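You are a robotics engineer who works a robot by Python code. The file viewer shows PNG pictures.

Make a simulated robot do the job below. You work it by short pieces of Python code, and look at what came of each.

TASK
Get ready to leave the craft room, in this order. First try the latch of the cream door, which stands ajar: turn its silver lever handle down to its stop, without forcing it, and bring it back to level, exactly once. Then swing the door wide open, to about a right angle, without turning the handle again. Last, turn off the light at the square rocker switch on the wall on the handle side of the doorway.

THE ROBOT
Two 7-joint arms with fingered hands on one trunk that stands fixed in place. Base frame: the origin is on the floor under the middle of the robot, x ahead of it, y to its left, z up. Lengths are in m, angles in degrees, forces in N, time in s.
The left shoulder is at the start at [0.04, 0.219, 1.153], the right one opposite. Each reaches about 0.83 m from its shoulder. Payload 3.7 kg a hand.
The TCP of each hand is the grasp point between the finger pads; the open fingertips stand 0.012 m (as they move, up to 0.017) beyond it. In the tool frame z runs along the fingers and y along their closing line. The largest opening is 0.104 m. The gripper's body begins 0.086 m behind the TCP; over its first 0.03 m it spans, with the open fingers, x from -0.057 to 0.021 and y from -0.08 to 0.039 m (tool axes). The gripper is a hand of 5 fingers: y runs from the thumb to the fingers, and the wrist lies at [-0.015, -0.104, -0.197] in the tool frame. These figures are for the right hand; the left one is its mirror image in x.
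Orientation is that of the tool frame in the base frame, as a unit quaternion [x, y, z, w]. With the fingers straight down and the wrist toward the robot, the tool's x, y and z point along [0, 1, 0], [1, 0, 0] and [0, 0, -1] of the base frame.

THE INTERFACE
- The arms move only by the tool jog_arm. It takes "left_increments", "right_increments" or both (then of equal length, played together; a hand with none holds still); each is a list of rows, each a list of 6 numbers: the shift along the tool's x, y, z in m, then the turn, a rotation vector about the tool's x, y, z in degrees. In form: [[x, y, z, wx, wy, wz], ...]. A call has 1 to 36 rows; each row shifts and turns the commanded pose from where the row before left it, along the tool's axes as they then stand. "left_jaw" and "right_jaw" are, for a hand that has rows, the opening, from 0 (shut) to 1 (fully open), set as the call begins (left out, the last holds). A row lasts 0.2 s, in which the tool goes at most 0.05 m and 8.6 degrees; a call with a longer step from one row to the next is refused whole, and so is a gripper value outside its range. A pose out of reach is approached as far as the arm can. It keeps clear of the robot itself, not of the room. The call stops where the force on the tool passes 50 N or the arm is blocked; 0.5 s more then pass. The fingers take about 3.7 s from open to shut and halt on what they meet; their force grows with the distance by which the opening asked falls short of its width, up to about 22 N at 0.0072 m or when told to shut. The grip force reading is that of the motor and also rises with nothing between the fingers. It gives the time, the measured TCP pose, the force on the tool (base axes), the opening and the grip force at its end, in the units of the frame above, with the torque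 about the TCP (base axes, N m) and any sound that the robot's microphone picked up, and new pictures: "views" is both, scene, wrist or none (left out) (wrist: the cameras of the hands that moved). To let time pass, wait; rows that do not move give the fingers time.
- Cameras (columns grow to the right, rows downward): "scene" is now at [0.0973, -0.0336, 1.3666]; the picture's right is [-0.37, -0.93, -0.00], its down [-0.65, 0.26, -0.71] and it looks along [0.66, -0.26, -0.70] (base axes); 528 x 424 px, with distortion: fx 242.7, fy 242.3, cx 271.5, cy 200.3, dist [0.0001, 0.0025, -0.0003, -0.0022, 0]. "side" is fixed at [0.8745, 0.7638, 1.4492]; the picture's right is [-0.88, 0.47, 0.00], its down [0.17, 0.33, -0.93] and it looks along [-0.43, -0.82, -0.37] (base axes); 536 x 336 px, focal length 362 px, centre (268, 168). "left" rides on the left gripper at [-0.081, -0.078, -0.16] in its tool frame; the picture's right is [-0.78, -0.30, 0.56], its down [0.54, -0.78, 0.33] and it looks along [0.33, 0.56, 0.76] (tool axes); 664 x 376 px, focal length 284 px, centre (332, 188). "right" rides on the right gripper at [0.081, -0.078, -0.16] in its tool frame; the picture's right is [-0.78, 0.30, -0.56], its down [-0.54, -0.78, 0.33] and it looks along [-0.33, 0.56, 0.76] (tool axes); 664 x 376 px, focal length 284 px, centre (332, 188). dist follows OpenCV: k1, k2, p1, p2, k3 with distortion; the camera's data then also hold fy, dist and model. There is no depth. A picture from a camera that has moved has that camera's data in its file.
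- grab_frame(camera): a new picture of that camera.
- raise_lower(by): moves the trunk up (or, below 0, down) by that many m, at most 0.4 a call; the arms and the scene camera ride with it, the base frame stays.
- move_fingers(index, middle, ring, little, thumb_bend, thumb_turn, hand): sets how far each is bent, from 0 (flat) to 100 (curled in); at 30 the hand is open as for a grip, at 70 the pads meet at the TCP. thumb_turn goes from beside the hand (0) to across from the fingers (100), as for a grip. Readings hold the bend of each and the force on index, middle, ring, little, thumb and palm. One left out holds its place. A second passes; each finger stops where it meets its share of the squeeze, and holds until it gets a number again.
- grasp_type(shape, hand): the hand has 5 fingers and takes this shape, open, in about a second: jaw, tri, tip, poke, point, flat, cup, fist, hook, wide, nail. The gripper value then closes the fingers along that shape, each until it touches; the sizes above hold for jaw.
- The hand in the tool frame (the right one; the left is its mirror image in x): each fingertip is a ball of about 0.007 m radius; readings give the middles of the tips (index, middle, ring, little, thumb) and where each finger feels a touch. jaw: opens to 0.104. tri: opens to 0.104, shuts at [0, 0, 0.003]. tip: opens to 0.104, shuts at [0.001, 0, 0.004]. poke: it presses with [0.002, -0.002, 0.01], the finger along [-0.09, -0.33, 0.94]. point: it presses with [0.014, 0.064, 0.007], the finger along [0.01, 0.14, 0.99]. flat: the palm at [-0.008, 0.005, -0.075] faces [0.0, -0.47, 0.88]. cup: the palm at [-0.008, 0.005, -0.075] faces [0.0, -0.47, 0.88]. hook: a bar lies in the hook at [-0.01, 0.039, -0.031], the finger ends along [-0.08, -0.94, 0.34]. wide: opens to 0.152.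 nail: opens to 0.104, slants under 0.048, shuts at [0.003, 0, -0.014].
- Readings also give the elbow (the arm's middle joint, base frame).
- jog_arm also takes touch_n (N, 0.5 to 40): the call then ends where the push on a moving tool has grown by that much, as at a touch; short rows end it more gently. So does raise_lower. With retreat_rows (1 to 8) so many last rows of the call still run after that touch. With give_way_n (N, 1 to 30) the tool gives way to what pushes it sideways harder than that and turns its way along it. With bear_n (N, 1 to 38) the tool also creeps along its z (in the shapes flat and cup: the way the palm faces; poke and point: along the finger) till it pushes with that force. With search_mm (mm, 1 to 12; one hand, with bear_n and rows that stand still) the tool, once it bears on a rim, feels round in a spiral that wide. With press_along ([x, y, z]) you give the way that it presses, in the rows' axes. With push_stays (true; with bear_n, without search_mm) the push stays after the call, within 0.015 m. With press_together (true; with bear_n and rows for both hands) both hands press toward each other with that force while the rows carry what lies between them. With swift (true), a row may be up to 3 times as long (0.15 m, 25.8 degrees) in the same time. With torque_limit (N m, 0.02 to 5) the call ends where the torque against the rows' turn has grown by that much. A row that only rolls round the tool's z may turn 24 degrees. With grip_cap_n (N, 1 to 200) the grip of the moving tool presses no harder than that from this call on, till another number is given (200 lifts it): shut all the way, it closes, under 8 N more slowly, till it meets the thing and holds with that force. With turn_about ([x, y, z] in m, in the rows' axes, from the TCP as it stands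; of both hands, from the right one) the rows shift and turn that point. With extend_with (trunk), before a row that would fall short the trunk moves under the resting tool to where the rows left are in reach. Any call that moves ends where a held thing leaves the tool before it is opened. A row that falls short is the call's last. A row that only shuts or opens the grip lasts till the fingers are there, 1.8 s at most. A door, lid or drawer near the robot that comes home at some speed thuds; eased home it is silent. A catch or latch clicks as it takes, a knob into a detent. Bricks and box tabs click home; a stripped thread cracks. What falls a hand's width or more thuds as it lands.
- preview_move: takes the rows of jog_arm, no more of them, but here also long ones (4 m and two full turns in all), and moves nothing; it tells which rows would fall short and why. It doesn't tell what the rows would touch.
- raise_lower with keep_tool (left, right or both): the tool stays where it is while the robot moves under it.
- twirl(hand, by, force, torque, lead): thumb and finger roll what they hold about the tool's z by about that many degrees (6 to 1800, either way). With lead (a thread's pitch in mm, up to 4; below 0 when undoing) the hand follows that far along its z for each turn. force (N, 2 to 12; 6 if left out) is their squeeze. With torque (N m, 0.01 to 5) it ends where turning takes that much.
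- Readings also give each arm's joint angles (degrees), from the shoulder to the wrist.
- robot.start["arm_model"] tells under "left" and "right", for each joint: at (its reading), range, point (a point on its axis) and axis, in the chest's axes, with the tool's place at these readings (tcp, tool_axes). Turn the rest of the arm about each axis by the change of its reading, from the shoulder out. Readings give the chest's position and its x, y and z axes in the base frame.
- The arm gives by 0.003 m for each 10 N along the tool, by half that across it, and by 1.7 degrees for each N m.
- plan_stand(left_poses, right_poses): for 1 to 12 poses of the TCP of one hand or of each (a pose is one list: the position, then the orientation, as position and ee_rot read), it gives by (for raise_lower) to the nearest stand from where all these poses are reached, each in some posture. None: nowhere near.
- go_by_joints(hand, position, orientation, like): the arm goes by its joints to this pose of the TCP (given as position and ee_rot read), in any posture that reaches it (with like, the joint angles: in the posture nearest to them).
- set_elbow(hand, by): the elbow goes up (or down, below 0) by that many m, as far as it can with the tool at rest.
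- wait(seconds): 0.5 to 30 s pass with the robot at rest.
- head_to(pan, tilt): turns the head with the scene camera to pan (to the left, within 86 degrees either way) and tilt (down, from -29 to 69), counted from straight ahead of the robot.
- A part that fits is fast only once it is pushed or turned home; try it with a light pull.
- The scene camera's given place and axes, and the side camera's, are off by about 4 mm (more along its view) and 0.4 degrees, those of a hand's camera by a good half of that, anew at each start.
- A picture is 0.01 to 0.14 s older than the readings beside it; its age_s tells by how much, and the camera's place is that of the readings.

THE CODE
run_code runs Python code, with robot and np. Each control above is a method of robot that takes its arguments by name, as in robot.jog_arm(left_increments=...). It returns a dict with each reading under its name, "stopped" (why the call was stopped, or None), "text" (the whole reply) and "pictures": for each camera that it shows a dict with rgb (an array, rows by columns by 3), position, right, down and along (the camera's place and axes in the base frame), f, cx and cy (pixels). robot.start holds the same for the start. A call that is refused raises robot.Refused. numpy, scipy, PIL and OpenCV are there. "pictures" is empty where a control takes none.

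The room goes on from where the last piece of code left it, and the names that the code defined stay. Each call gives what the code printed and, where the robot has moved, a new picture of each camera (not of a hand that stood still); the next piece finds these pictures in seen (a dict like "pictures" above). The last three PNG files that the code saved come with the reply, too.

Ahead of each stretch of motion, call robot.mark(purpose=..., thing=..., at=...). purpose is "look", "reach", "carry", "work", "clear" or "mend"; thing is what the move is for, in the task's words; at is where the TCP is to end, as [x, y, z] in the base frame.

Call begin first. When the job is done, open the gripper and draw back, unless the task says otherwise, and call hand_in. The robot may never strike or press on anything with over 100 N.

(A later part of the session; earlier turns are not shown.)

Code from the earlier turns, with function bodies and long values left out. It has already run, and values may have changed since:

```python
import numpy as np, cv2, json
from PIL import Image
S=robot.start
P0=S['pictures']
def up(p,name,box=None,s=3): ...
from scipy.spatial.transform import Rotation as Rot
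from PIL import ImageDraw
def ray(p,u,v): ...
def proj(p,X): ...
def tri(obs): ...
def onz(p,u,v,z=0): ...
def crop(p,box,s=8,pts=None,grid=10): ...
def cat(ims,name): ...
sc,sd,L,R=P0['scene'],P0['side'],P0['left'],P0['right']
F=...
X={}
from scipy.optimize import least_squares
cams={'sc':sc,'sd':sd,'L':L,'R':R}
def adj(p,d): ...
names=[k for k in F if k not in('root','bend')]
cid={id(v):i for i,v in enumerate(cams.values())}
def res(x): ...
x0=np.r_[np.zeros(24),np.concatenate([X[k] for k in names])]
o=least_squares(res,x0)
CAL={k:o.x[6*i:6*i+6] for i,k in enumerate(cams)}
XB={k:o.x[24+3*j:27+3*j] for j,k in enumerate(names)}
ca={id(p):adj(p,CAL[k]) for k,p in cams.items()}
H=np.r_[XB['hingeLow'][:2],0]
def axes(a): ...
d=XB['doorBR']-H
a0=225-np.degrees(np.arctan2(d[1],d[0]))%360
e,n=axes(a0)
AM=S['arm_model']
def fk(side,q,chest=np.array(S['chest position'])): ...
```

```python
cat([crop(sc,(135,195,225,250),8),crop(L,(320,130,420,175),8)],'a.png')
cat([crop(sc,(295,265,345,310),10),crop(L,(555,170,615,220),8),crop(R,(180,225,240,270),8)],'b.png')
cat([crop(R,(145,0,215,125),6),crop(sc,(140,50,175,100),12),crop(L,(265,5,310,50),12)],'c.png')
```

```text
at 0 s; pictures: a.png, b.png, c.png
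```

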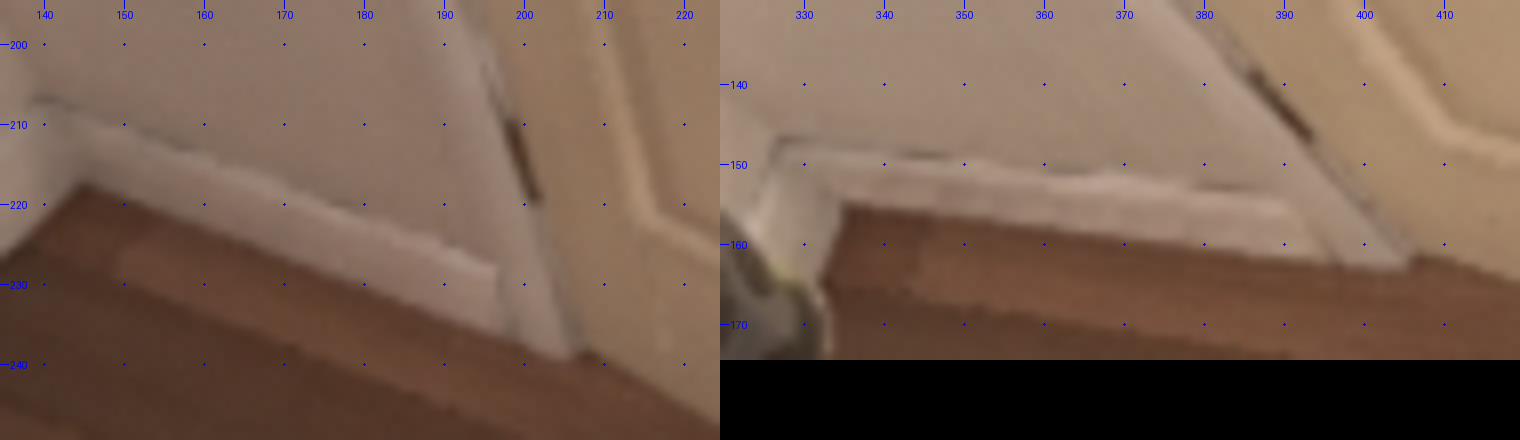

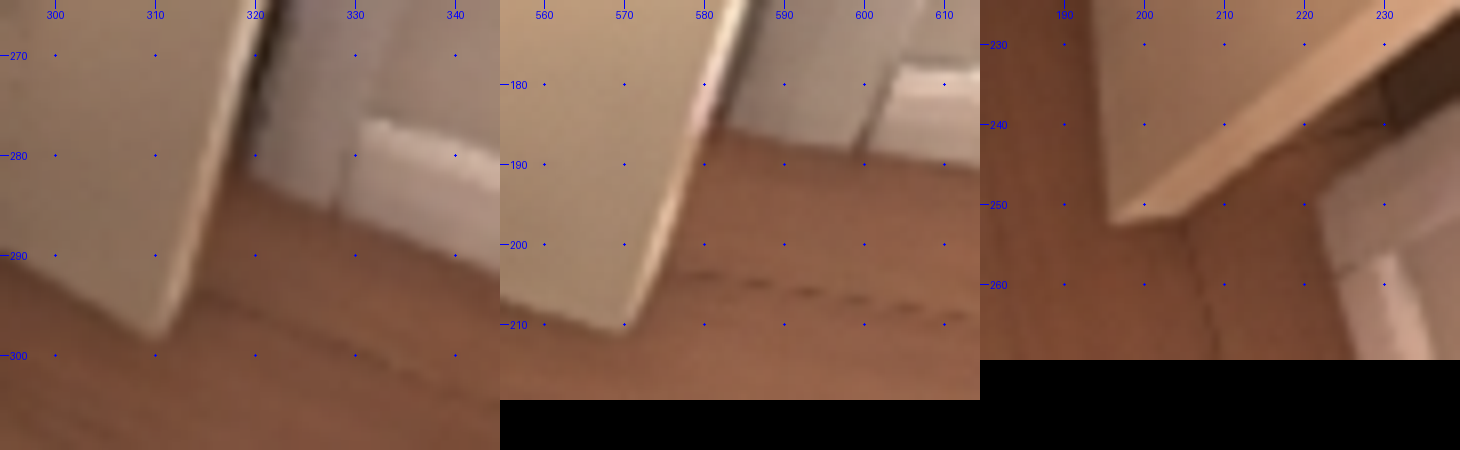

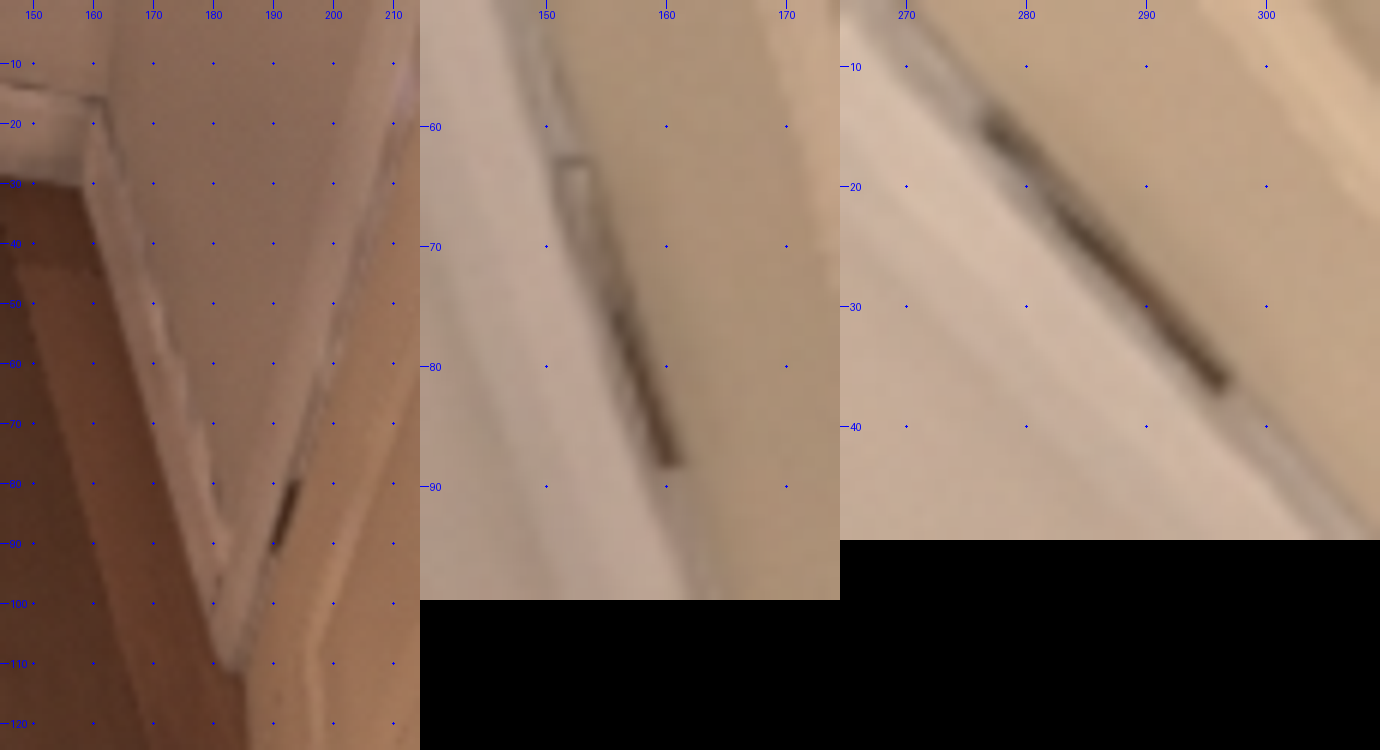

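```python
F.update({'doorBR':[(sc,310,298.6),(L,570,211.2),(R,195.7,252.6)],
'hingeMid':[(sc,160.3,88.2),(L,296.3,36.7)],
'hingeLow':[(sc,199.9,214.7),(L,389.5,142.8),(R,191.9,85.4)],
'f_corner':[(sc,144.7,217.2),(L,335,154.7),(R,158,30.7)],
'f_casL':[(sc,205.3,239.8),(L,405.3,163.2),(R,182,111.5)],
'f_casR':[(sc,319.5,282.3),(L,582.5,185.7),(R,221.5,249.5)],
'f_casR2':[(sc,327.6,285.6),(L,598.6,188.4),(R,223.5,259.3)],
'swBL':[(sc,495,90),(sd,190.6,97.5),(R,419,289.8)],
'swBR':[(sd,199.4,93.6),(R,432.3,324.2)],
'rkBL':[(sc,508.8,85.7),(sd,193.6,92.9),(R,423,291)],
'rkBR':[(sd,198.7,91),(R,433,315.3)],
})
names=[k for k in F if k not in('root','bend')]
def res(x):
    cs=[adj(p,x[6*i:6*i+6]) for i,p in enumerate(cams.values())]
    r=[]
    for j,k in enumerate(names):
        for p,u,v in F[k]:
            r+=list((proj(cs[cid[id(p)]],x[24+3*j:27+3*j])[0]-[u+.5,v+.5])/0.4)
        if k.startswith('f_'):r.append(x[26+3*j]/.001)
    for i in range(4):
        s=1 if i<2 else .6
        r+=list(x[6*i:6*i+3]/(.003*s))+list(x[6*i+3:6*i+6]/np.radians(.3*s))
    a=24+3*names.index('hingeMid');b=24+3*names.index('hingeLow')
    r+=list((x[a:a+2]-x[b:b+2])/.001)
    return np.array(r)
x0=np.r_[np.zeros(24),np.concatenate([tri(F[k])[0] for k in names])]
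o=least_squares(res,x0);print(o.cost)
CAL={k:o.x[6*i:6*i+6] for i,k in enumerate(cams)}
for k,v in CAL.items():print(k,v[:3],np.degrees(v[3:]))
XB={k:o.x[24+3*j:27+3*j] for j,k in enumerate(names)}
ca={id(p):adj(p,CAL[k]) for k,p in cams.items()}
for k in('root','bend'):XB[k]=tri([(ca[id(p)],u+.5,v+.5) for p,u,v in F[k]])[0]
H=np.r_[XB['hingeLow'][:2],0]
d=XB['doorBR']-H;a0=225-np.degrees(np.arctan2(d[1],d[0]))%360;print('a0',a0,H)
d=XB['f_casR']-XB['f_casL'];print('wall',np.degrees(np.arctan2(d[1],d[0]))%360)
e,n=axes(a0)
for k,v in XB.items():print(k,v,'door frame',np.array([(v-H)@e,(v-H)@n,v[2]]))
print('back corner',(onz(ca[id(R)],205.5,251.8,XB['doorBR'][2])-H)@np.array([e,n]).T)
```

```text
77.68606810401015
sc [ 0.0007 -0.0001  0.0013] [ 0.0371 -0.1093 -0.3314]
sd [ 0.0014  0.0007 -0.0005] [ 0.0378 -0.1938 -0.155 ]
L [-0.0007 -0.0009  0.001 ] [-0.1214 -0.0019 -0.0455]
R [-0.0001  0.0007 -0.0015] [-0.057   0.1765  0.2847]
a0 9.06676994787722 [ 1.1813 -0.0062  0.    ]
wall 224.99682705533755
tip [ 0.6676 -0.3078  1.0196] door frame [0.5929 0.0573 1.0196]
plateBL [ 0.6183 -0.4046  0.9332] door frame [0.6896 0.0078 0.9332]
plateBR [ 0.5866 -0.4291  0.9313] door frame [0.7297 0.0066 0.9313]
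plateTL [ 0.618  -0.4056  1.0805] door frame [0.6905 0.0073 1.0805]
plateTR [ 0.5859 -0.4291  1.0787] door frame [0.7302 0.007  1.0787]
key [ 0.6012 -0.4155  0.9667] door frame [0.7099 0.009  0.9667]
latch [ 0.5613 -0.4745  1.0021] door frame [ 0.7768 -0.0153  1.0021]
doorBR [ 0.5579 -0.458   0.0041] door frame [ 0.7699 -0.      0.0041]
hingeMid [ 1.1813 -0.0064  1.01  ] door frame [ 0.0001 -0.0001  1.01  ]
hingeLow [ 1.1813 -0.0062  0.2664] door frame [0.     0.     0.2664]
swBL [ 0.4404 -0.7547  1.1461] door frame [ 1.0391 -0.1712  1.1461]
swTL [ 0.4411 -0.7423  1.2337] door frame [ 1.0313 -0.1616  1.2337]
f_corner [1.5691 0.3885 0.0001] door frame [-0.5456  0.0921  0.0001]
f_casL [1.1922 0.0075 0.    ] door frame [-0.0169  0.0047  0.    ]
f_casR [ 0.6266 -0.5581 -0.0001] door frame [ 0.773  -0.1213 -0.0001]
f_casR2 [ 0.5892 -0.5913 -0.    ] door frame [ 0.8228 -0.1263 -0.    ]
swBR [ 0.3876 -0.7955  1.1515] door frame [ 1.1058 -0.1733  1.1515]
rkBL [ 0.4258 -0.7457  1.1668] door frame [ 1.0457 -0.1554  1.1668]
rkBR [ 0.3965 -0.7761  1.1672] door frame [ 1.0873 -0.1628  1.1672]
root [ 0.6009 -0.416   1.026 ] door frame [0.7105 0.0088 1.026 ]
bend [ 0.5752 -0.3748  1.0217] door frame [0.7071 0.0573 1.0217]
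back corner [ 0.7699 -0.0422]
at 0 s; pictures: none, as the robot has not moved
```

```python
from scipy.spatial.transform import Slerp
UP=np.array([0,0,1.])
H=np.array([1.185,-0.005,0]);a0=9.15
e,n=axes(a0)
for k in('root','tip','bend','plateBL','plateTR','doorBR'):print(k,(XB[k]-H)@np.array([e,n,UP]).T)
RS,NL,ZS=0.713,0.055,1.021
def D(a,r,nn,z):
    e,n=axes(a);return H+r*e+nn*n+z*UP
BAR=np.array([0.01,0.039,-0.031])
def lever_pose(a,th=0,t=45,rg=0.065,dn=0,dz=0,yaw=0):
    e,n=axes(a);f=-n;tt=np.radians(t)
    y=np.sin(tt)*f+np.cos(tt)*UP;z=np.cos(tt)*f-np.sin(tt)*UP
    Rm=Rot.from_euler('z',yaw,degrees=True).as_matrix()@np.array([np.cross(y,z),y,z]).T
    sp=D(a,RS,NL,ZS)
    p=sp-rg*e+dn*n+dz*UP-Rm@BAR
    ax=np.cross(-e,-UP)
    Q=Rot.from_rotvec(ax*np.radians(th)).as_matrix()
    return sp+Q@(p-sp),Q@Rm
def pose_of(r,side):return np.array(r[side+'_position']),Rot.from_quat(r[side+'_ee_rot']).as_matrix()
def rows_from(p0,poses):
    rows=[];p,Rm=p0
    for q,Rq in poses:
        rows.append(np.r_[Rm.T@(q-p),np.degrees(Rot.from_matrix(Rm.T@Rq).as_rotvec())].tolist());p,Rm=q,Rq
    return rows
def line(A,B,N):
    s=Slerp([0,1],Rot.from_matrix([A[1],B[1]]))
    return [(A[0]+(B[0]-A[0])*u,s(u).as_matrix()) for u in np.linspace(0,1,N+1)[1:]]
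def ik(side,P,q0,chest=np.array(S['chest position']),w=1e-4):
    rg=np.array(AM[side]['range'])
    def f(q):
        p,Rm,_=fk(side,q,chest)
        return np.r_[(p-P[0])*10,Rot.from_matrix(Rm@P[1].T).as_rotvec()*2,w*(q-q0)]
    o=least_squares(f,np.clip(q0,rg[:,0]+1.01,rg[:,1]-1.01),bounds=(rg[:,0]+1,rg[:,1]-1))
    return o.x,np.linalg.norm(o.fun[:3])/10
WR=np.array([0.015,-0.104,-0.197]);SH=np.array([0.04,0.219,1.153])
for t in(35,45,55):
    print(t,[ (a,th,round(np.linalg.norm(lever_pose(a,th,t)[0]+lever_pose(a,th,t)[1]@WR-SH),3)) for a,th in[(a0,0),(a0,30),(a0,45),(a0,60),(30,0),(45,0),(50,0),(55,0),(60,0)]])
PL=pose_of(S,'left')
pre=lever_pose(a0,dn=0.03,dz=0.06)
ps=line(PL,pre,14)+[lever_pose(a0)]+[lever_pose(a0,th) for th in(15,30,45,55,30,0)]+[lever_pose(a) for a in range(15,61,5)]
print(robot.preview_move(left_increments=rows_from(PL,ps))['text'])
q=np.array(S['left_joint angles'])
for P in ps:
    q,er=ik('left',P,q);print(np.round(q),round(er,4),fk('left',q)[2][3])
```

```text
root [0.7142 0.009  1.026 ]
tip [0.5967 0.0576 1.0196]
bend [0.7109 0.0574 1.0217]
plateBL [0.6934 0.008  0.9332]
plateTR [0.734  0.0071 1.0787]
doorBR [0.7736 0.     0.0041]
35 [(9.15, 0, np.float64(0.619)), (9.15, 30, np.float64(0.623)), (9.15, 45, np.float64(0.623)), (9.15, 60, np.float64(0.622)), (30, 0, np.float64(0.495)), (45, 0, np.float64(0.527)), (50, 0, np.float64(0.56)), (55, 0, np.float64(0.601)), (60, 0, np.float64(0.648))]
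45 [(9.15, 0, np.float64(0.61)), (9.15, 30, np.float64(0.618)), (9.15, 45, np.float64(0.62)), (9.15, 60, np.float64(0.622)), (30, 0, np.float64(0.484)), (45, 0, np.float64(0.518)), (50, 0, np.float64(0.551)), (55, 0, np.float64(0.592)), (60, 0, np.float64(0.64))]
55 [(9.15, 0, np.float64(0.61)), (9.15, 30, np.float64(0.621)), (9.15, 45, np.float64(0.626)), (9.15, 60, np.float64(0.63)), (30, 0, np.float64(0.48)), (45, 0, np.float64(0.51)), (50, 0, np.float64(0.542)), (55, 0, np.float64(0.583)), (60, 0, np.float64(0.631))]
left hand would fall short: row 15, 16, 17, 18, 19, 20, 21, 31 (row 15: joint 2 at its end (1 is at the shoulder); short by 0.012 m and 0.0 degrees; no clear posture reaches the last pose from here; it does with the tool turned by [17.0, -20.0, 15.0] degrees about the base axes; with extend_with the robot looks for a place from which the rows are in reach)
left fingertips at the last pose, as now bent (base frame): [[0.547, 0.185, 1.011], [0.563, 0.179, 1.011], [0.58, 0.177, 1.014], [0.599, 0.188, 1.026], [0.575, 0.264, 0.929]]
[ 136.    5.  -77.   84.   96. -101.   78.] 0.0 [0.2558 0.2269 1.3857]
[133.   5. -78.  87.  91. -95.  78.] 0.0 [0.2679 0.226  1.374 ]
[130.   4. -80.  89.  86. -89.  79.] 0.0 [0.2796 0.2243 1.3612]
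[127.   4. -82.  91.  80. -83.  79.] 0.0 [0.291  0.2218 1.3473]
[124.   3. -84.  92.  74. -77.  79.] 0.0 [0.302  0.2185 1.3322]
[120.   3. -86.  92.  68. -71.  79.] 0.0 [0.3124 0.2143 1.3157]
[117.   2. -89.  92.  62. -65.  79.] 0.0 [0.3222 0.2092 1.2977]
[113.   1. -91.  90.  55. -59.  79.] 0.0 [0.3312 0.203  1.2779]
[109.  -1. -93.  87.  48. -53.  79.] 0.0 [0.339  0.1956 1.2563]
[105.  -2. -95.  83.  41. -46.  79.] 0.0 [0.3453 0.1868 1.2329]
[100.  -4. -96.  78.  34. -39.  78.] 0.0 [0.3495 0.1759 1.2075]
[ 95.  -7. -96.  71.  27. -30.  78.] 0.0 [0.3508 0.1621 1.1805]
[ 90. -10. -96.  61.  21. -21.  76.] 0.0 [0.3481 0.1439 1.1522]
[ 85. -15. -94.  49.  15. -10.  74.] 0.0 [0.3391 0.1175 1.124 ]
[ 75. -22. -90.  34. -24.  -3. 102.] 0.0139 [0.3168 0.0812 1.0818]
[ 73. -22. -90.  33. -80.  -2. 171.] 0.0167 [0.3139 0.0812 1.0717]
[ 70. -22. -85.  34. -72.  -1. 171.] 0.0193 [0.309  0.0812 1.0566]
[ 66. -22. -81.  36. -63.  -1. 171.] 0.0222 [0.3034 0.0813 1.0421]
[ 64. -22. -79.  37. -57.  -0. 171.] 0.0241 [0.2997 0.0814 1.0335]
[ 70. -22. -85.  34. -72.  -1. 171.] 0.0193 [0.309  0.0812 1.0566]
[ 76. -22. -90.  33. -28.  -3. 107.] 0.0139 [0.3169 0.0812 1.0825]
[ 78.  -7. -94.  55. -26.  -4. 108.] 0.0 [0.3443 0.16   1.0862]
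[ 77.   5. -93.  70. -27.  -1. 107.] 0.0 [0.349  0.2268 1.0823]
[ 75.  15. -90.  78. -28.   7. 104.] 0.0 [0.34   0.2838 1.0739]
[ 73.  24. -85.  83. -28.  17. 101.] 0.0 [0.3235 0.331  1.0659]
[ 71.  31. -82.  83. -26.  29.  96.] 0.0 [0.3051 0.3672 1.0623]
[ 70.  37. -79.  79. -23.  43.  92.] 0.0 [0.2903 0.3918 1.0637]
[ 70.  39. -77.  72. -21.  58.  89.] 0.0 [0.2832 0.4037 1.0681]
[ 71.  38. -77.  58. -20.  75.  86.] 0.0 [0.2875 0.4006 1.0739]
[ 74.  32. -77.  35. -20.  96.  81.] 0.0 [0.3096 0.3701 1.0826]
[ 80.  23. -95.   8.  -8. 114.  72.] 0.0154 [0.3334 0.3256 1.0977]
at 0 s; pictures: scene, side
```

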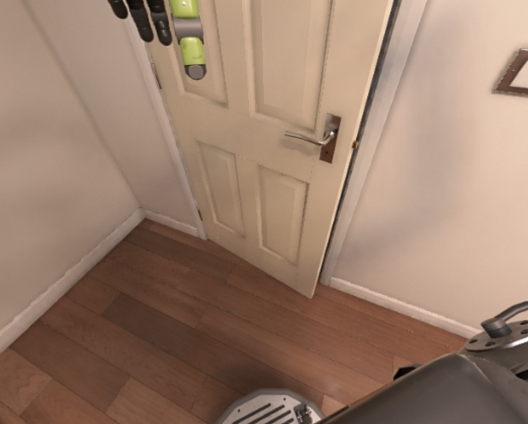

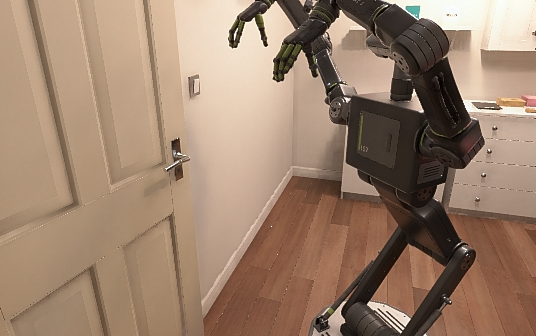

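```python
RS,NL,ZS=0.713,0.056,1.021
def lever_pose(a,th=0,t=45,rg=0.085,back=0,yaw=0):
    e,n=axes(a);f=-n;tt=np.radians(t)
    y=np.sin(tt)*f+np.cos(tt)*UP;z=np.cos(tt)*f-np.sin(tt)*UP
    Rm=Rot.from_euler('z',yaw,degrees=True).as_matrix()@np.array([np.cross(y,z),y,z]).T
    sp=D(a,RS,NL,ZS)
    p=sp-rg*e-back*Rm[:,2]
    Q=Rot.from_rotvec(np.cross(-e,-UP)*np.radians(th)).as_matrix()
    return sp+Q@(p-sp),Q@Rm
def door_dist(a,pts):
    e,n=axes(a);pts=np.atleast_2d(pts)-H
    r=pts@e;m=pts@n
    return np.hypot(np.maximum(0,r-0.775),np.maximum(0,np.maximum(m,-0.042-m)))
def arm_pts(side,q):
    p,Rm,pt=fk(side,q)
    return np.concatenate([np.linspace(pt[2],pt[3],8),np.linspace(pt[3],pt[4],3),np.linspace(pt[4],pt[5],10)])
PR=pose_of(S,'right')
for t in(40,50,60,70):
    pre=lever_pose(a0,t=t,back=0.07)
    ps=line(PR,pre,12)+[lever_pose(a0,t=t)]+[lever_pose(a0,th,t) for th in(15,30,45,55,30,0)]+[lever_pose(a,0,t) for a in range(15,41,5)]
    print('t',t,robot.preview_move(right_increments=rows_from(PR,ps))['text'].split('\n')[0])
    q=np.array(S['right_joint angles'])
    As=[a0]*19+list(range(15,41,5))
    for i,P in enumerate(ps):
        q,er=ik('right',P,q)
        if i in(5,12,15,16) or i>19:print(i+1,As[i],np.round(q),round(er,4),fk('right',q)[2][3],round(door_dist(As[i],arm_pts('right',q)).min(),3))
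```

```text
t 40 right hand would fall short: row 12, 13, 14, 15, 16, 17, 18, 19, 20, 21, 22, 23, 24, 25 (row 12: joint 1, 2 at its end (1 is at the shoulder); short by 0.039 m and 6.0 degrees; no clear posture reaches the last pose from here; it does with the tool turned by [22.0, -12.0, 16.0] degrees about the base axes; with extend_with the robot looks for a place from which the rows are in reach)
6 9.15 [ -1. 136.  22. 121.  75. -65.  80.] 0.0 [ 0.0621 -0.4339  1.3877] 0.313
13 9.15 [-65. 146.  44.  99.  29. -91. 125.] 0.0313 [ 0.2906 -0.3852  1.2559] 0.233
16 9.15 [-65. 146.  38. 101.  30. -86.  88.] 0.0519 [ 0.2904 -0.3866  1.2543] 0.233
17 9.15 [-65. 146.  36. 102.  30. -85.  80.] 0.0543 [ 0.2903 -0.3869  1.2539] 0.234
21 20 [ -65.  146.   56.  111.   38. -104.  126.] 0.07 [ 0.2906 -0.383   1.2594] 0.14
22 25 [ -65.  146.   61.  115.   43. -106.  128.] 0.0942 [ 0.2904 -0.3823  1.261 ] 0.107
23 30 [ -65.  146.   65.  117.   48. -106.  131.] 0.1208 [ 0.2902 -0.3817  1.2625] 0.082
24 35 [ -65.  146.   69.  118.   53. -105.  134.] 0.1488 [ 0.2899 -0.3812  1.2637] 0.061
25 40 [ -65.  146.   72.  118.   59. -101.  137.] 0.1777 [ 0.2897 -0.3809  1.2647] 0.053
t 50 right hand would fall short: row 12, 13, 14, 15, 16, 17, 18, 19, 20, 21, 22, 23, 24, 25 (row 12: joint 1, 2 at its end (1 is at the shoulder); short by 0.025 m and 4.0 degrees; no clear posture reaches the last pose from here; it does with the tool turned by [23.0, -14.0, 14.0] degrees about the base axes; with extend_with the robot looks for a place from which the rows are in reach)
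6 9.15 [ -1. 138.  21. 115.  84. -63.  74.] 0.0 [ 0.0632 -0.4276  1.3931] 0.297
13 9.15 [-65. 146.  47.  95.  38. -87. 121.] 0.0227 [ 0.2906 -0.3845  1.257 ] 0.228
16 9.15 [-65. 146.  41.  97.  39. -85.  85.] 0.0539 [ 0.2905 -0.3858  1.2553] 0.228
17 9.15 [-65. 146.  40.  98.  39. -86.  78.] 0.0585 [ 0.2904 -0.3861  1.2548] 0.229
21 20 [ -65.  146.   59.  108.   46. -101.  126.] 0.0601 [ 0.2905 -0.3825  1.2604] 0.134
22 25 [ -65.  146.   63.  112.   51. -103.  130.] 0.0836 [ 0.2903 -0.3819  1.2619] 0.1
23 30 [ -65.  146.   68.  114.   56. -103.  134.] 0.1094 [ 0.29   -0.3814  1.2632] 0.073
24 35 [ -65.  146.   71.  115.   61. -101.  138.] 0.1368 [ 0.2898 -0.381   1.2643] 0.049
25 40 [-65. 146.  74. 115.  67. -98. 142.] 0.1652 [ 0.2895 -0.3808  1.2652] 0.04
t 60 right hand would fall short: row 12, 13, 14, 15, 16, 17, 18, 19, 20, 21, 22, 23, 24, 25 (row 12: joint 1, 2 at its end (1 is at the shoulder); short by 0.013 m and 2.0 degrees; no clear posture reaches the last pose from here; it does with the tool turned by [23.0, -16.0, 11.0] degrees about the base axes; with extend_with the robot looks for a place from which the rows are in reach)
6 9.15 [ -2. 139.  21. 110.  92. -63.  68.] 0.0 [ 0.0677 -0.4231  1.3966] 0.278
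13 9.15 [-65. 146.  51.  90.  46. -84. 115.] 0.0156 [ 0.2906 -0.3839  1.258 ] 0.221
16 9.15 [-65. 146.  44.  93.  48. -85.  82.] 0.0569 [ 0.2906 -0.3851  1.2561] 0.22
17 9.15 [-65. 146.  43.  94.  48. -86.  76.] 0.0635 [ 0.2905 -0.3855  1.2556] 0.222
21 20 [-65. 146.  61. 104.  53. -98. 125.] 0.0506 [ 0.2904 -0.3822  1.2612] 0.128
22 25 [ -65.  146.   65.  108.   58. -100.  130.] 0.073 [ 0.2902 -0.3816  1.2625] 0.092
23 30 [ -65.  146.   69.  111.   63. -100.  135.] 0.0979 [ 0.2899 -0.3812  1.2637] 0.063
24 35 [-65. 146.  72. 112.  68. -98. 140.] 0.1244 [ 0.2897 -0.3809  1.2647] 0.037
25 40 [-65. 146.  74. 112.  73. -94. 146.] 0.1522 [ 0.2895 -0.3808  1.2654] 0.029
t 70 right hand would fall short: row 12, 13, 14, 15, 16, 17, 18, 19, 20, 21, 22, 23, 24, 25 (row 12: joint 1, 2 at its end (1 is at the shoulder); short by 0.005 m and 1.0 degrees; no clear posture reaches the last pose from here; it does with the tool turned by [23.0, -18.0, 7.0] degrees about the base axes; with extend_with the robot looks for a place from which the rows are in reach)
6 9.15 [ -4. 139.  21. 104. 100. -64.  61.] 0.0 [ 0.0754 -0.4202  1.3979] 0.258
13 9.15 [-65. 146.  54.  84.  56. -80. 108.] 0.0106 [ 0.2906 -0.3834  1.2588] 0.21
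16 9.15 [-65. 146.  47.  88.  57. -85.  80.] 0.0608 [ 0.2906 -0.3847  1.2567] 0.212
17 9.15 [-65. 146.  45.  90.  56. -87.  74.] 0.0692 [ 0.2906 -0.385   1.2562] 0.213
21 20 [-65. 146.  63. 100.  61. -95. 123.] 0.0416 [ 0.2903 -0.3819  1.2618] 0.119
22 25 [-65. 146.  67. 104.  65. -97. 130.] 0.0626 [ 0.2901 -0.3814  1.2631] 0.082
23 30 [-65. 146.  70. 107.  70. -96. 136.] 0.0863 [ 0.2898 -0.3811  1.2641] 0.051
24 35 [-65. 146.  73. 109.  74. -94. 142.] 0.1119 [ 0.2896 -0.3809  1.2649] 0.025
25 40 [-65. 146.  75. 110.  79. -90. 148.] 0.1391 [ 0.2894 -0.3807  1.2655] 0.017
at 0 s; pictures: scene, side
```

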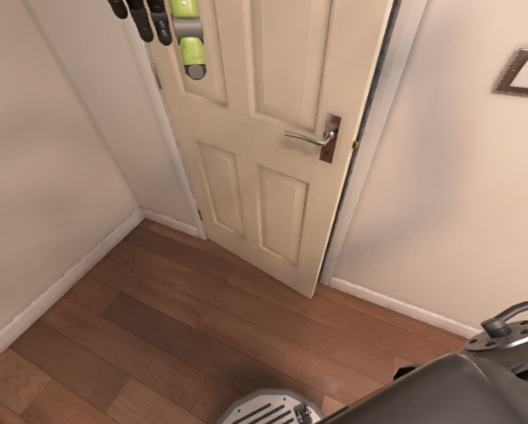

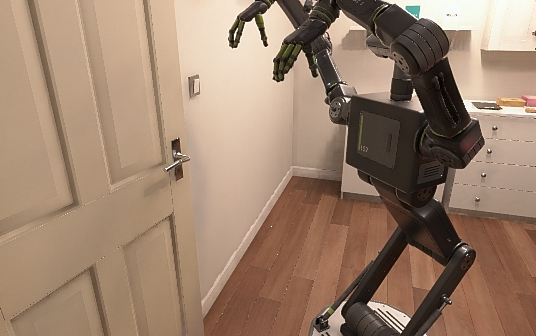

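```python
def pl(P):return list(map(float,np.r_[P[0],Rot.from_matrix(P[1]).as_quat()]))
C0=np.array(S['chest position'])
print('LEFT')
for dz in(0,-0.08,-0.15):
  for t in(25,35):
    for rg in(0.05,0.075):
        q=np.array([80,-15,-90,35,-24,-10,102.]);out=[]
        for th in(0,25,45):
            q,er=ik('left',lever_pose(a0,th,t,rg),q,C0+[0,0,dz]);out.append((round(float(er),4),round(q[1]),round(q[3])))
        print(dz,t,rg,out)
print(robot.plan_stand(left_poses=[pl(lever_pose(a0,th,28,0.06)) for th in(0,25,45)])['text'])
print('RIGHT')
for t in(30,45,60):
  for q0 in([45,10,-20,80,90,70,-90],[60,30,-60,80,60,70,-30],[45,-10,0,80,-90,-70,90]):
    q=np.array(q0,float);print(t,q0)
    for a,th in[(a0,0),(a0,25),(a0,50),(a0,0),(20,0),(25,0),(30,0),(35,0)]:
        q,er=ik('right',lever_pose(a,th,t),q)
        if th!=25 and a!=20:print('  ',a,th,np.round(q),round(er,4),fk('right',q)[2][3],round(door_dist(a,arm_pts('right',q)).min(),3))
```

```text
LEFT
0 25 0.05 [(0.013, -22, 34), (0.0172, -22, 36), (0.021, -22, 39)]
0 25 0.075 [(0.0136, -22, 31), (0.0195, -22, 34), (0.0245, -22, 37)]
0 35 0.05 [(0.0091, -22, 35), (0.0133, -22, 34), (0.0177, -22, 36)]
0 35 0.075 [(0.0098, -22, 31), (0.0162, -22, 32), (0.0219, -22, 34)]
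-0.08 25 0.05 [(0.0033, -22, 36), (0.0058, -22, 37), (0.0084, -22, 40)]
-0.08 25 0.075 [(0.0046, -22, 33), (0.0077, -22, 35), (0.0107, -22, 38)]
-0.08 35 0.05 [(0.0026, -22, 36), (0.0041, -22, 35), (0.0061, -22, 36)]
-0.08 35 0.075 [(0.0034, -22, 32), (0.006, -22, 31), (0.0084, -22, 32)]
-0.15 25 0.05 [(0.0008, -22, 36), (0.0013, -22, 39), (0.0029, -22, 41)]
-0.15 25 0.075 [(0.0024, -22, 33), (0.0017, -22, 34), (0.0028, -22, 38)]
-0.15 35 0.05 [(0.0034, -22, 36), (0.0024, -22, 35), (0.0022, -22, 36)]
-0.15 35 0.075 [(0.0043, -22, 31), (0.0033, -22, 31), (0.0031, -22, 33)]
by: None
RIGHT
30 [45, 10, -20, 80, 90, 70, -90]
   9.15 0 [  37.    4.  -18.   83.  107.   72. -116.] 0.0 [ 0.2444 -0.2385  0.9121] 0.279
   9.15 50 [  32.   11.  -24.   83.  114.   71. -158.] 0.0 [ 0.2209 -0.2702  0.8982] 0.279
   9.15 0 [  37.    5.  -18.   83.  108.   73. -116.] 0.0 [ 0.2451 -0.2418  0.913 ] 0.279
   25 0 [  42.  -16.  -29.   67.   87.  101. -113.] 0.0 [ 0.2547 -0.1218  0.9418] 0.235
   30 0 [  50.  -22.  -35.   52.   90.  114. -108.] 0.0 [ 0.2722 -0.0905  0.9805] 0.193
   35 0 [  48.  -22.  -42.   55.   92.  114. -110.] 0.0244 [ 0.2647 -0.0887  0.9721] 0.147
30 [60, 30, -60, 80, 60, 70, -30]
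   9.15 0 [  46.   21.  -42.   83.  127.   90. -107.] 0.0 [ 0.2677 -0.3188  0.9566] 0.274
   9.15 50 [  45.   26.  -53.   83.  135.   89. -146.] 0.0 [ 0.2542 -0.3469  0.9577] 0.268
   9.15 0 [  47.   21.  -43.   83.  127.   90. -107.] 0.0 [ 0.2682 -0.3202  0.958 ] 0.273
   25 0 [  49.   -7.  -46.   67.  105.  114. -112.] 0.0 [ 0.2859 -0.1669  0.9607] 0.191
   30 0 [  50.  -22.  -35.   52.   91.  114. -108.] 0.0 [ 0.2725 -0.0909  0.9806] 0.192
   35 0 [  48.  -22.  -42.   55.   92.  114. -110.] 0.0244 [ 0.2647 -0.0887  0.9721] 0.147
30 [45, -10, 0, 80, -90, -70, 90]
   9.15 0 [ 35.  -6.  -4.  83. -84. -60.  61.] 0.0 [ 0.2352 -0.1832  0.9065] 0.279
   9.15 50 [ 28.  -2.  -7.  83. -80. -57.  17.] 0.0 [ 0.2077 -0.2046  0.885 ] 0.279
   9.15 0 [ 35.  -6.  -5.  83. -84. -61.  61.] 0.0 [ 0.2356 -0.186   0.9064] 0.279
   25 0 [  39.  -22.  -20.   67. -103.  -95.   68.] 0.0 [ 0.2388 -0.0948  0.9404] 0.258
   30 0 [  50.  -22.  -35.   52.  -90. -114.   72.] 0.0 [ 0.2722 -0.0905  0.9805] 0.193
   35 0 [  48.  -22.  -42.   55.  -88. -114.   70.] 0.0244 [ 0.2647 -0.0887  0.9722] 0.147
45 [45, 10, -20, 80, 90, 70, -90]
   9.15 0 [  42.    2.  -13.   86.  121.   79. -129.] 0.0 [ 0.2656 -0.2274  0.9311] 0.269
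   9.15 50 [  41.    6.  -23.   73.  118.   84. -161.] 0.0 [ 0.2612 -0.2436  0.9278] 0.269
   9.15 0 [  42.    2.  -12.   86.  121.   78. -129.] 0.0 [ 0.2652 -0.2247  0.9306] 0.269
   25 0 [  46.  -18.  -25.   72.   98.  105. -119.] 0.0 [ 0.2666 -0.1145  0.9583] 0.233
   30 0 [  50.  -22.  -30.   61.   99.  114. -113.] 0.0048 [ 0.2742 -0.0918  0.9823] 0.19
   35 0 [  49.  -22.  -37.   63.  101.  114. -111.] 0.0292 [ 0.2678 -0.09    0.9752] 0.142
45 [60, 30, -60, 80, 60, 70, -30]
   9.15 0 [  51.   21.  -40.   86.  144.   96. -114.] 0.0 [ 0.2838 -0.3215  0.9786] 0.263
   9.15 50 [  53.   21.  -54.   73.  145.  100. -147.] 0.0 [ 0.2888 -0.3186  0.984 ] 0.261
   9.15 0 [  51.   21.  -39.   86.  143.   95. -114.] 0.0 [ 0.2832 -0.3193  0.9765] 0.264
   25 0 [  50.  -11.  -36.   72.  110.  114. -117.] 0.0 [ 0.2869 -0.1489  0.9679] 0.201
   30 0 [  50.  -22.  -30.   61.   99.  114. -113.] 0.0048 [ 0.2742 -0.0918  0.9823] 0.19
   35 0 [  49.  -22.  -37.   63.  101.  114. -111.] 0.0292 [ 0.2678 -0.09    0.9752] 0.142
45 [45, -10, 0, 80, -90, -70, 90]
   9.15 0 [ 41.  -9.  -0.  86. -69. -68.  45.] 0.0 [ 0.2585 -0.1704  0.9293] 0.269
   9.15 50 [ 38.  -5.  -7.  73. -76. -73.  15.] 0.0 [ 0.2506 -0.1899  0.9186] 0.269
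   9.15 0 [ 41. -10.   1.  86. -70. -67.  45.] 0.0 [ 0.2582 -0.1676  0.9296] 0.269
   25 0 [  44.  -22.  -19.   72.  -89. -101.   61.] 0.0 [ 0.2558 -0.0951  0.9574] 0.249
   30 0 [  50.  -22.  -30.   61.  -81. -114.   67.] 0.0048 [ 0.2742 -0.0918  0.9823] 0.189
   35 0 [  49.  -22.  -37.   63.  -79. -114.   69.] 0.0292 [ 0.2679 -0.09    0.9753] 0.142
60 [45, 10, -20, 80, 90, 70, -90]
   9.15 0 [  49.    0.   -7.   83.  132.   87. -138.] 0.0 [ 0.2909 -0.2179  0.9599] 0.245
   9.15 50 [  52.    2.  -20.   59.  122.   94. -160.] 0.0 [ 0.2997 -0.2218  0.972 ] 0.245
   9.15 0 [  49.   -1.   -6.   83.  131.   87. -139.] 0.0 [ 0.2905 -0.2138  0.9596] 0.245
   25 0 [  50.  -19.  -19.   74.  108.  110. -123.] 0.0 [ 0.2815 -0.1121  0.9786] 0.222
   30 0 [  51.  -22.  -24.   69.  108.  114. -116.] 0.0121 [ 0.2779 -0.0936  0.9861] 0.182
   35 0 [  50.  -22.  -31.   69.  111.  114. -110.] 0.0353 [ 0.2732 -0.0916  0.9811] 0.132
60 [60, 30, -60, 80, 60, 70, -30]
   9.15 0 [  56.   19.  -33.   83.  156.  100. -120.] 0.0 [ 0.2993 -0.3141  0.9978] 0.245
   9.15 50 [  61.   14.  -50.   59.  152.  105. -147.] 0.0 [ 0.3168 -0.283   1.0127] 0.245
   9.15 0 [  55.   18.  -31.   83.  155.  100. -122.] 0.0 [ 0.2988 -0.3085  0.9936] 0.245
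   25 0 [  52.  -15.  -24.   74.  114.  114. -121.] 0.0 [ 0.2892 -0.1277  0.9806] 0.209
   30 0 [  51.  -22.  -24.   69.  108.  114. -116.] 0.0121 [ 0.2779 -0.0936  0.9861] 0.182
   35 0 [  50.  -22.  -31.   69.  111.  114. -110.] 0.0353 [ 0.2732 -0.0916  0.9811] 0.132
60 [45, -10, 0, 80, -90, -70, 90]
   9.15 0 [ 49. -10.   6.  83. -59. -78.  35.] 0.0 [ 0.2869 -0.1645  0.9626] 0.245
   9.15 50 [ 50.  -6.  -5.  59. -73. -86.  17.] 0.0 [ 0.2931 -0.1827  0.9664] 0.245
   9.15 0 [ 49. -11.   6.  83. -60. -78.  35.] 0.0 [ 0.2868 -0.1632  0.9629] 0.245
   25 0 [  49.  -22.  -15.   74.  -77. -107.   56.] 0.0 [ 0.2738 -0.0964  0.9784] 0.235
   30 0 [  51.  -22.  -24.   69.  -72. -114.   64.] 0.012 [ 0.278  -0.0936  0.9862] 0.182
   35 0 [  50.  -22.  -31.   69.  -69. -114.   70.] 0.0353 [ 0.2733 -0.0916  0.9812] 0.132
at 0 s; pictures: scene, side
```

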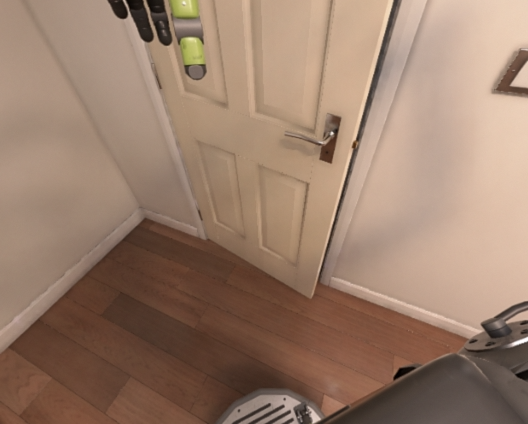

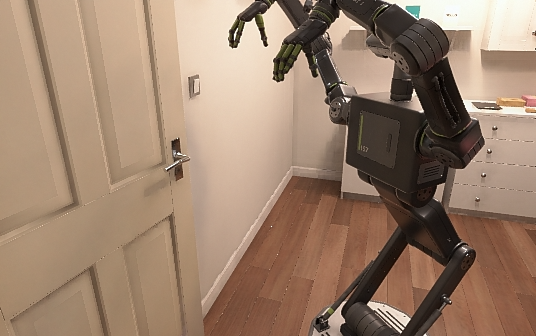

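```python
def lever_pose(a,th=0,t=28,rg=0.085,back=0,yaw=18,deep=0.0):
    e,n=axes(a);f=-n;tt=np.radians(t)
    y=np.sin(tt)*f+np.cos(tt)*UP;z=np.cos(tt)*f-np.sin(tt)*UP
    Rm=np.array([np.cross(y,z),y,z]).T@Rot.from_euler('y',yaw,degrees=True).as_matrix()
    sp=D(a,RS,NL,ZS)
    p=sp-rg*e+(deep-back)*Rm[:,2]
    Q=Rot.from_rotvec(np.cross(-e,-UP)*np.radians(th)).as_matrix()
    return sp+Q@(p-sp),Q@Rm
for yaw in(15,20,25):
    q=np.array([45,-10,0,80,-90,-70,90.]);print('yaw',yaw)
    for a,th in[(a0,0),(a0,50),(a0,0),(25,0),(30,0),(33,0),(36,0),(39,0)]:
        q,er=ik('right',lever_pose(a,th,yaw=yaw),q)
        print('  ',a,th,np.round(q),round(er,4),fk('right',q)[2][3],round(door_dist(a,arm_pts('right',q)).min(),3))
def bez(pts,u):
    pts=[np.array(p,float) for p in pts]
    while len(pts)>1:pts=[a+(b-a)*u for a,b in zip(pts,pts[1:])]
    return pts[0]
def curve(A,B,vias,N,ease=True,rw=lambda u:u):
    s=Slerp([0,1],Rot.from_matrix([A[1],B[1]]));out=[]
    for u in np.linspace(0,1,N+1)[1:]:
        if ease:u=0.5*u+0.5*(3*u*u-2*u**3)
        out.append((bez([A[0]]+vias+[B[0]],u),s(np.clip(rw(u),0,1)).as_matrix()))
    return out
pre=lever_pose(a0,back=0.08)
tail=[lever_pose(a0)]+[lever_pose(a0,th) for th in(25,50,25,0)]+[lever_pose(a) for a in(15,20,25,30,33)]
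for vias in([[0.33,-0.45,1.08]],[[0.33,-0.48,1.1],[0.42,-0.3,1.03]],[[0.3,-0.5,1.15],[0.4,-0.4,1.0]],[[0.3,-0.55,1.15],[0.36,-0.42,0.98]]):
    ps=curve(PR,pre,vias,16)+tail
    pv=robot.preview_move(right_increments=rows_from(PR,ps));print(vias,pv['text'].split('\n')[0])
    q=np.array(S['right_joint angles'])
    for i,P in enumerate(ps[:17]):
        q,er=ik('right',P,q)
        if i%3==1:print('  ',i+1,P[0],np.round(q),round(er,4),fk('right',q)[2][3])
print(pv.keys())
```

```text
yaw 15
   9.15 0 [ 28.   2.  -7.  93. -71. -51.  65.] 0.0 [ 0.2058 -0.2299  0.8836] 0.27
   9.15 50 [ 27.  11. -15.  94. -52. -63.  16.] 0.0 [ 0.199  -0.2763  0.8852] 0.27
   9.15 0 [ 29.   7. -12.  93. -68. -56.  67.] 0.0 [ 0.2083 -0.2523  0.887 ] 0.27
   25 0 [ 31. -14. -28.  83. -95. -86.  71.] 0.0 [ 0.2121 -0.1323  0.902 ] 0.246
   30 0 [  36.  -22.  -30.   71. -101.  -96.   74.] 0.0 [ 0.2226 -0.093   0.9274] 0.219
   33 0 [  43.  -22.  -39.   60.  -93. -108.   76.] 0.0 [ 0.2492 -0.0894  0.954 ] 0.179
   36 0 [  48.  -22.  -47.   56.  -85. -114.   78.] 0.0086 [ 0.2618 -0.0874  0.9695] 0.144
   39 0 [  48.  -22.  -51.   56.  -83. -114.   77.] 0.0237 [ 0.2612 -0.0866  0.9694] 0.118
yaw 20
   9.15 0 [ 26.   6.  -8.  96. -66. -49.  67.] 0.0 [ 0.1974 -0.2497  0.88  ] 0.264
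   9.15 50 [ 28.  16. -18.  97. -43. -65.  17.] 0.0 [ 0.1987 -0.3028  0.892 ] 0.264
   9.15 0 [ 27.  11. -13.  96. -63. -54.  70.] 0.0 [ 0.1999 -0.2742  0.8854] 0.264
   25 0 [ 29. -11. -30.  88. -92. -83.  72.] 0.0 [ 0.2054 -0.1479  0.8927] 0.24
   30 0 [ 33. -19. -33.  76. -99. -93.  75.] 0.0 [ 0.2148 -0.1055  0.9149] 0.215
   33 0 [  38.  -22.  -37.   67.  -97. -102.   77.] 0.0 [ 0.2315 -0.09    0.9366] 0.188
   36 0 [  48.  -22.  -49.   56.  -84. -114.   81.] 0.0019 [ 0.2613 -0.0872  0.9691] 0.146
   39 0 [  48.  -22.  -53.   57.  -82. -114.   80.] 0.0169 [ 0.261  -0.0863  0.9694] 0.12
yaw 25
   9.15 0 [ 25.  10.  -9.  98. -61. -47.  70.] 0.0 [ 0.189  -0.2708  0.8785] 0.257
   9.15 50 [ 28.  21. -20. 100. -35. -67.  20.] 0.0 [ 0.1979 -0.3298  0.9017] 0.257
   9.15 0 [ 26.  15. -14.  98. -59. -51.  74.] 0.0 [ 0.1914 -0.2955  0.8856] 0.257
   25 0 [ 27.  -8. -31.  92. -89. -81.  74.] 0.0 [ 0.1982 -0.1633  0.8846] 0.234
   30 0 [ 31. -17. -35.  81. -96. -90.  76.] 0.0 [ 0.2075 -0.1189  0.9039] 0.212
   33 0 [ 34. -22. -36.  72. -99. -95.  79.] 0.0 [ 0.2149 -0.0921  0.9219] 0.196
   36 0 [  43.  -22.  -46.   61.  -89. -109.   82.] 0.0 [ 0.2472 -0.0878  0.953 ] 0.155
   39 0 [  48.  -22.  -54.   57.  -81. -114.   83.] 0.0101 [ 0.2609 -0.0861  0.9694] 0.122
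[[0.33, -0.45, 1.08]] right hand would fall short: row 9, 10, 11, 12, 13 (row 9: joint 4 at its end (1 is at the shoulder); short by 0.023 m and 4.0 degrees; another posture of the arm reaches the last pose; with extend_with the robot looks for a place from which the rows are in reach)
   2 [ 0.3196 -0.425   1.3265] [ 23. 120.  24.  94. 116. -91.  17.] 0.0 [-0.0095 -0.49    1.3138]
   5 [ 0.3411 -0.4229  1.234 ] [ 56. 105.  -7. 122.  92. -83.  36.] 0.0 [-0.0175 -0.5259  1.217 ]
   8 [ 0.3898 -0.4023  1.1477] [ 61. 107. -36. 143.  52. -68.  70.] 0.0 [-0.022  -0.5269  1.2069]
   11 [ 0.4634 -0.3618  1.0895] [ 29.  65. -22. 143.  -2. -93.  70.] 0.0 [ 0.1233 -0.5037  1.0393]
   14 [ 0.5429 -0.3134  1.0625] [ 37.  42. -42. 124. -36. -93.  72.] 0.0 [ 0.1979 -0.4226  0.9681]
   17 [ 0.6432 -0.3274  1.021 ] [ 43.  33. -47.  95. -46. -80.  87.] 0.0 [ 0.2342 -0.3822  0.9629]
[[0.33, -0.48, 1.1], [0.42, -0.3, 1.03]] right hand would fall short: row 8, 9, 10, 11, 12, 13, 14, 15, 16 (row 8: joint 4 at its end (1 is at the shoulder); short by 0.033 m and 5.0 degrees; another posture of the arm reaches the last pose; with extend_with the robot looks for a place from which the rows are in reach)
   2 [ 0.3207 -0.4315  1.3092] [ 25. 117.  22.  97. 113. -91.  18.] 0.0 [-0.0083 -0.4993  1.2973]
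   5 [ 0.3441 -0.4245  1.1934] [ 63. 112. -24. 127.  91. -71.  37.] 0.0 [-0.0519 -0.5163  1.222 ]
   8 [ 0.3937 -0.3811  1.1026] [ 38. 109. -25. 143.  46. -62.  81.] 0.0136 [-0.0061 -0.5214  1.2427]
   11 [ 0.4665 -0.3267  1.0586] [ 27.  53. -27. 143. -14. -97.  64.] 0.0 [ 0.1448 -0.4672  0.9852]
   14 [ 0.5441 -0.2939  1.0521] [ 35.  37. -42. 123. -41. -92.  70.] 0.0 [ 0.2012 -0.4     0.9487]
   17 [ 0.6432 -0.3274  1.021 ] [ 41.  32. -44.  95. -47. -78.  86.] 0.0 [ 0.2313 -0.3761  0.955 ]
[[0.3, -0.5, 1.15], [0.4, -0.4, 1.0]] right hand would fall short: row 8, 9, 10, 11, 12, 13, 14, 15, 16 (row 8: joint 4 at its end (1 is at the shoulder); short by 0.007 m and 1.0 degrees; another posture of the arm reaches the last pose; with extend_with the robot looks for a place from which the rows are in reach)
   2 [ 0.314  -0.4377  1.3192] [ 26. 117.  22.  95. 114. -92.  16.] 0.0 [-0.0107 -0.4972  1.3005]
   5 [ 0.3279 -0.4493  1.2102] [ 68. 114. -27. 123.  95. -73.  30.] 0.0 [-0.0672 -0.5124  1.2169]
   8 [ 0.3749 -0.4261  1.1101] [ 80. 112. -63. 143.  48. -60.  65.] 0.0049 [-0.0585 -0.5208  1.1808]
   11 [ 0.453  -0.3732  1.0537] [ 131.   76. -146.  143.   -0.  -90.  109.] 0.0021 [ 0.1154 -0.5248  1.1994]
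   14 [ 0.5393 -0.3154  1.0467] [ 109.   45. -133.  124.    2. -111.  128.] 0.0 [ 0.2657 -0.4335  1.2169]
   17 [ 0.6432 -0.3274  1.021 ] [  99.   34. -131.   95.    1. -100.  134.] 0.0 [ 0.3082 -0.3861  1.185 ]
[[0.3, -0.55, 1.15], [0.36, -0.42, 0.98]] right hand would fall short: row 9, 10, 11, 12, 13, 14, 15, 16 (row 9: joint 4 at its end (1 is at the shoulder); short by 0.034 m and 5.0 degrees; another posture of the arm reaches the last pose; with extend_with the robot looks for a place from which the rows are in reach)
   2 [ 0.3132 -0.4486  1.3188] [ 26. 117.  22.  93. 113. -93.  14.] 0.0 [-0.0099 -0.4994  1.2965]
   5 [ 0.3214 -0.4742  1.207 ] [ 71. 117. -32. 121.  97. -70.  24.] 0.0 [-0.0831 -0.5065  1.2148]
   8 [ 0.3599 -0.4524  1.1026] [ 84. 119. -69. 143.  47. -53.  63.] 0.0009 [-0.0956 -0.5065  1.177 ]
   11 [ 0.4357 -0.39    1.045 ] [ 130.   85. -146.  143.   -5.  -85.  104.] 0.0109 [ 0.0806 -0.5344  1.1683]
   14 [ 0.5308 -0.3206  1.0425] [ 107.   48. -132.  125.   -1. -111.  127.] 0.0 [ 0.2588 -0.4434  1.2062]
   17 [ 0.6432 -0.3274  1.021 ] [  98.   35. -128.   95.   -1. -100.  132.] 0.0 [ 0.3061 -0.3906  1.1781]
dict_keys(['stopped', 'text', 'right hand would fall short', 'right fingertips at the last pose, as now bent (base frame)', 'pictures'])
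at 0 s; pictures: scene, side
```

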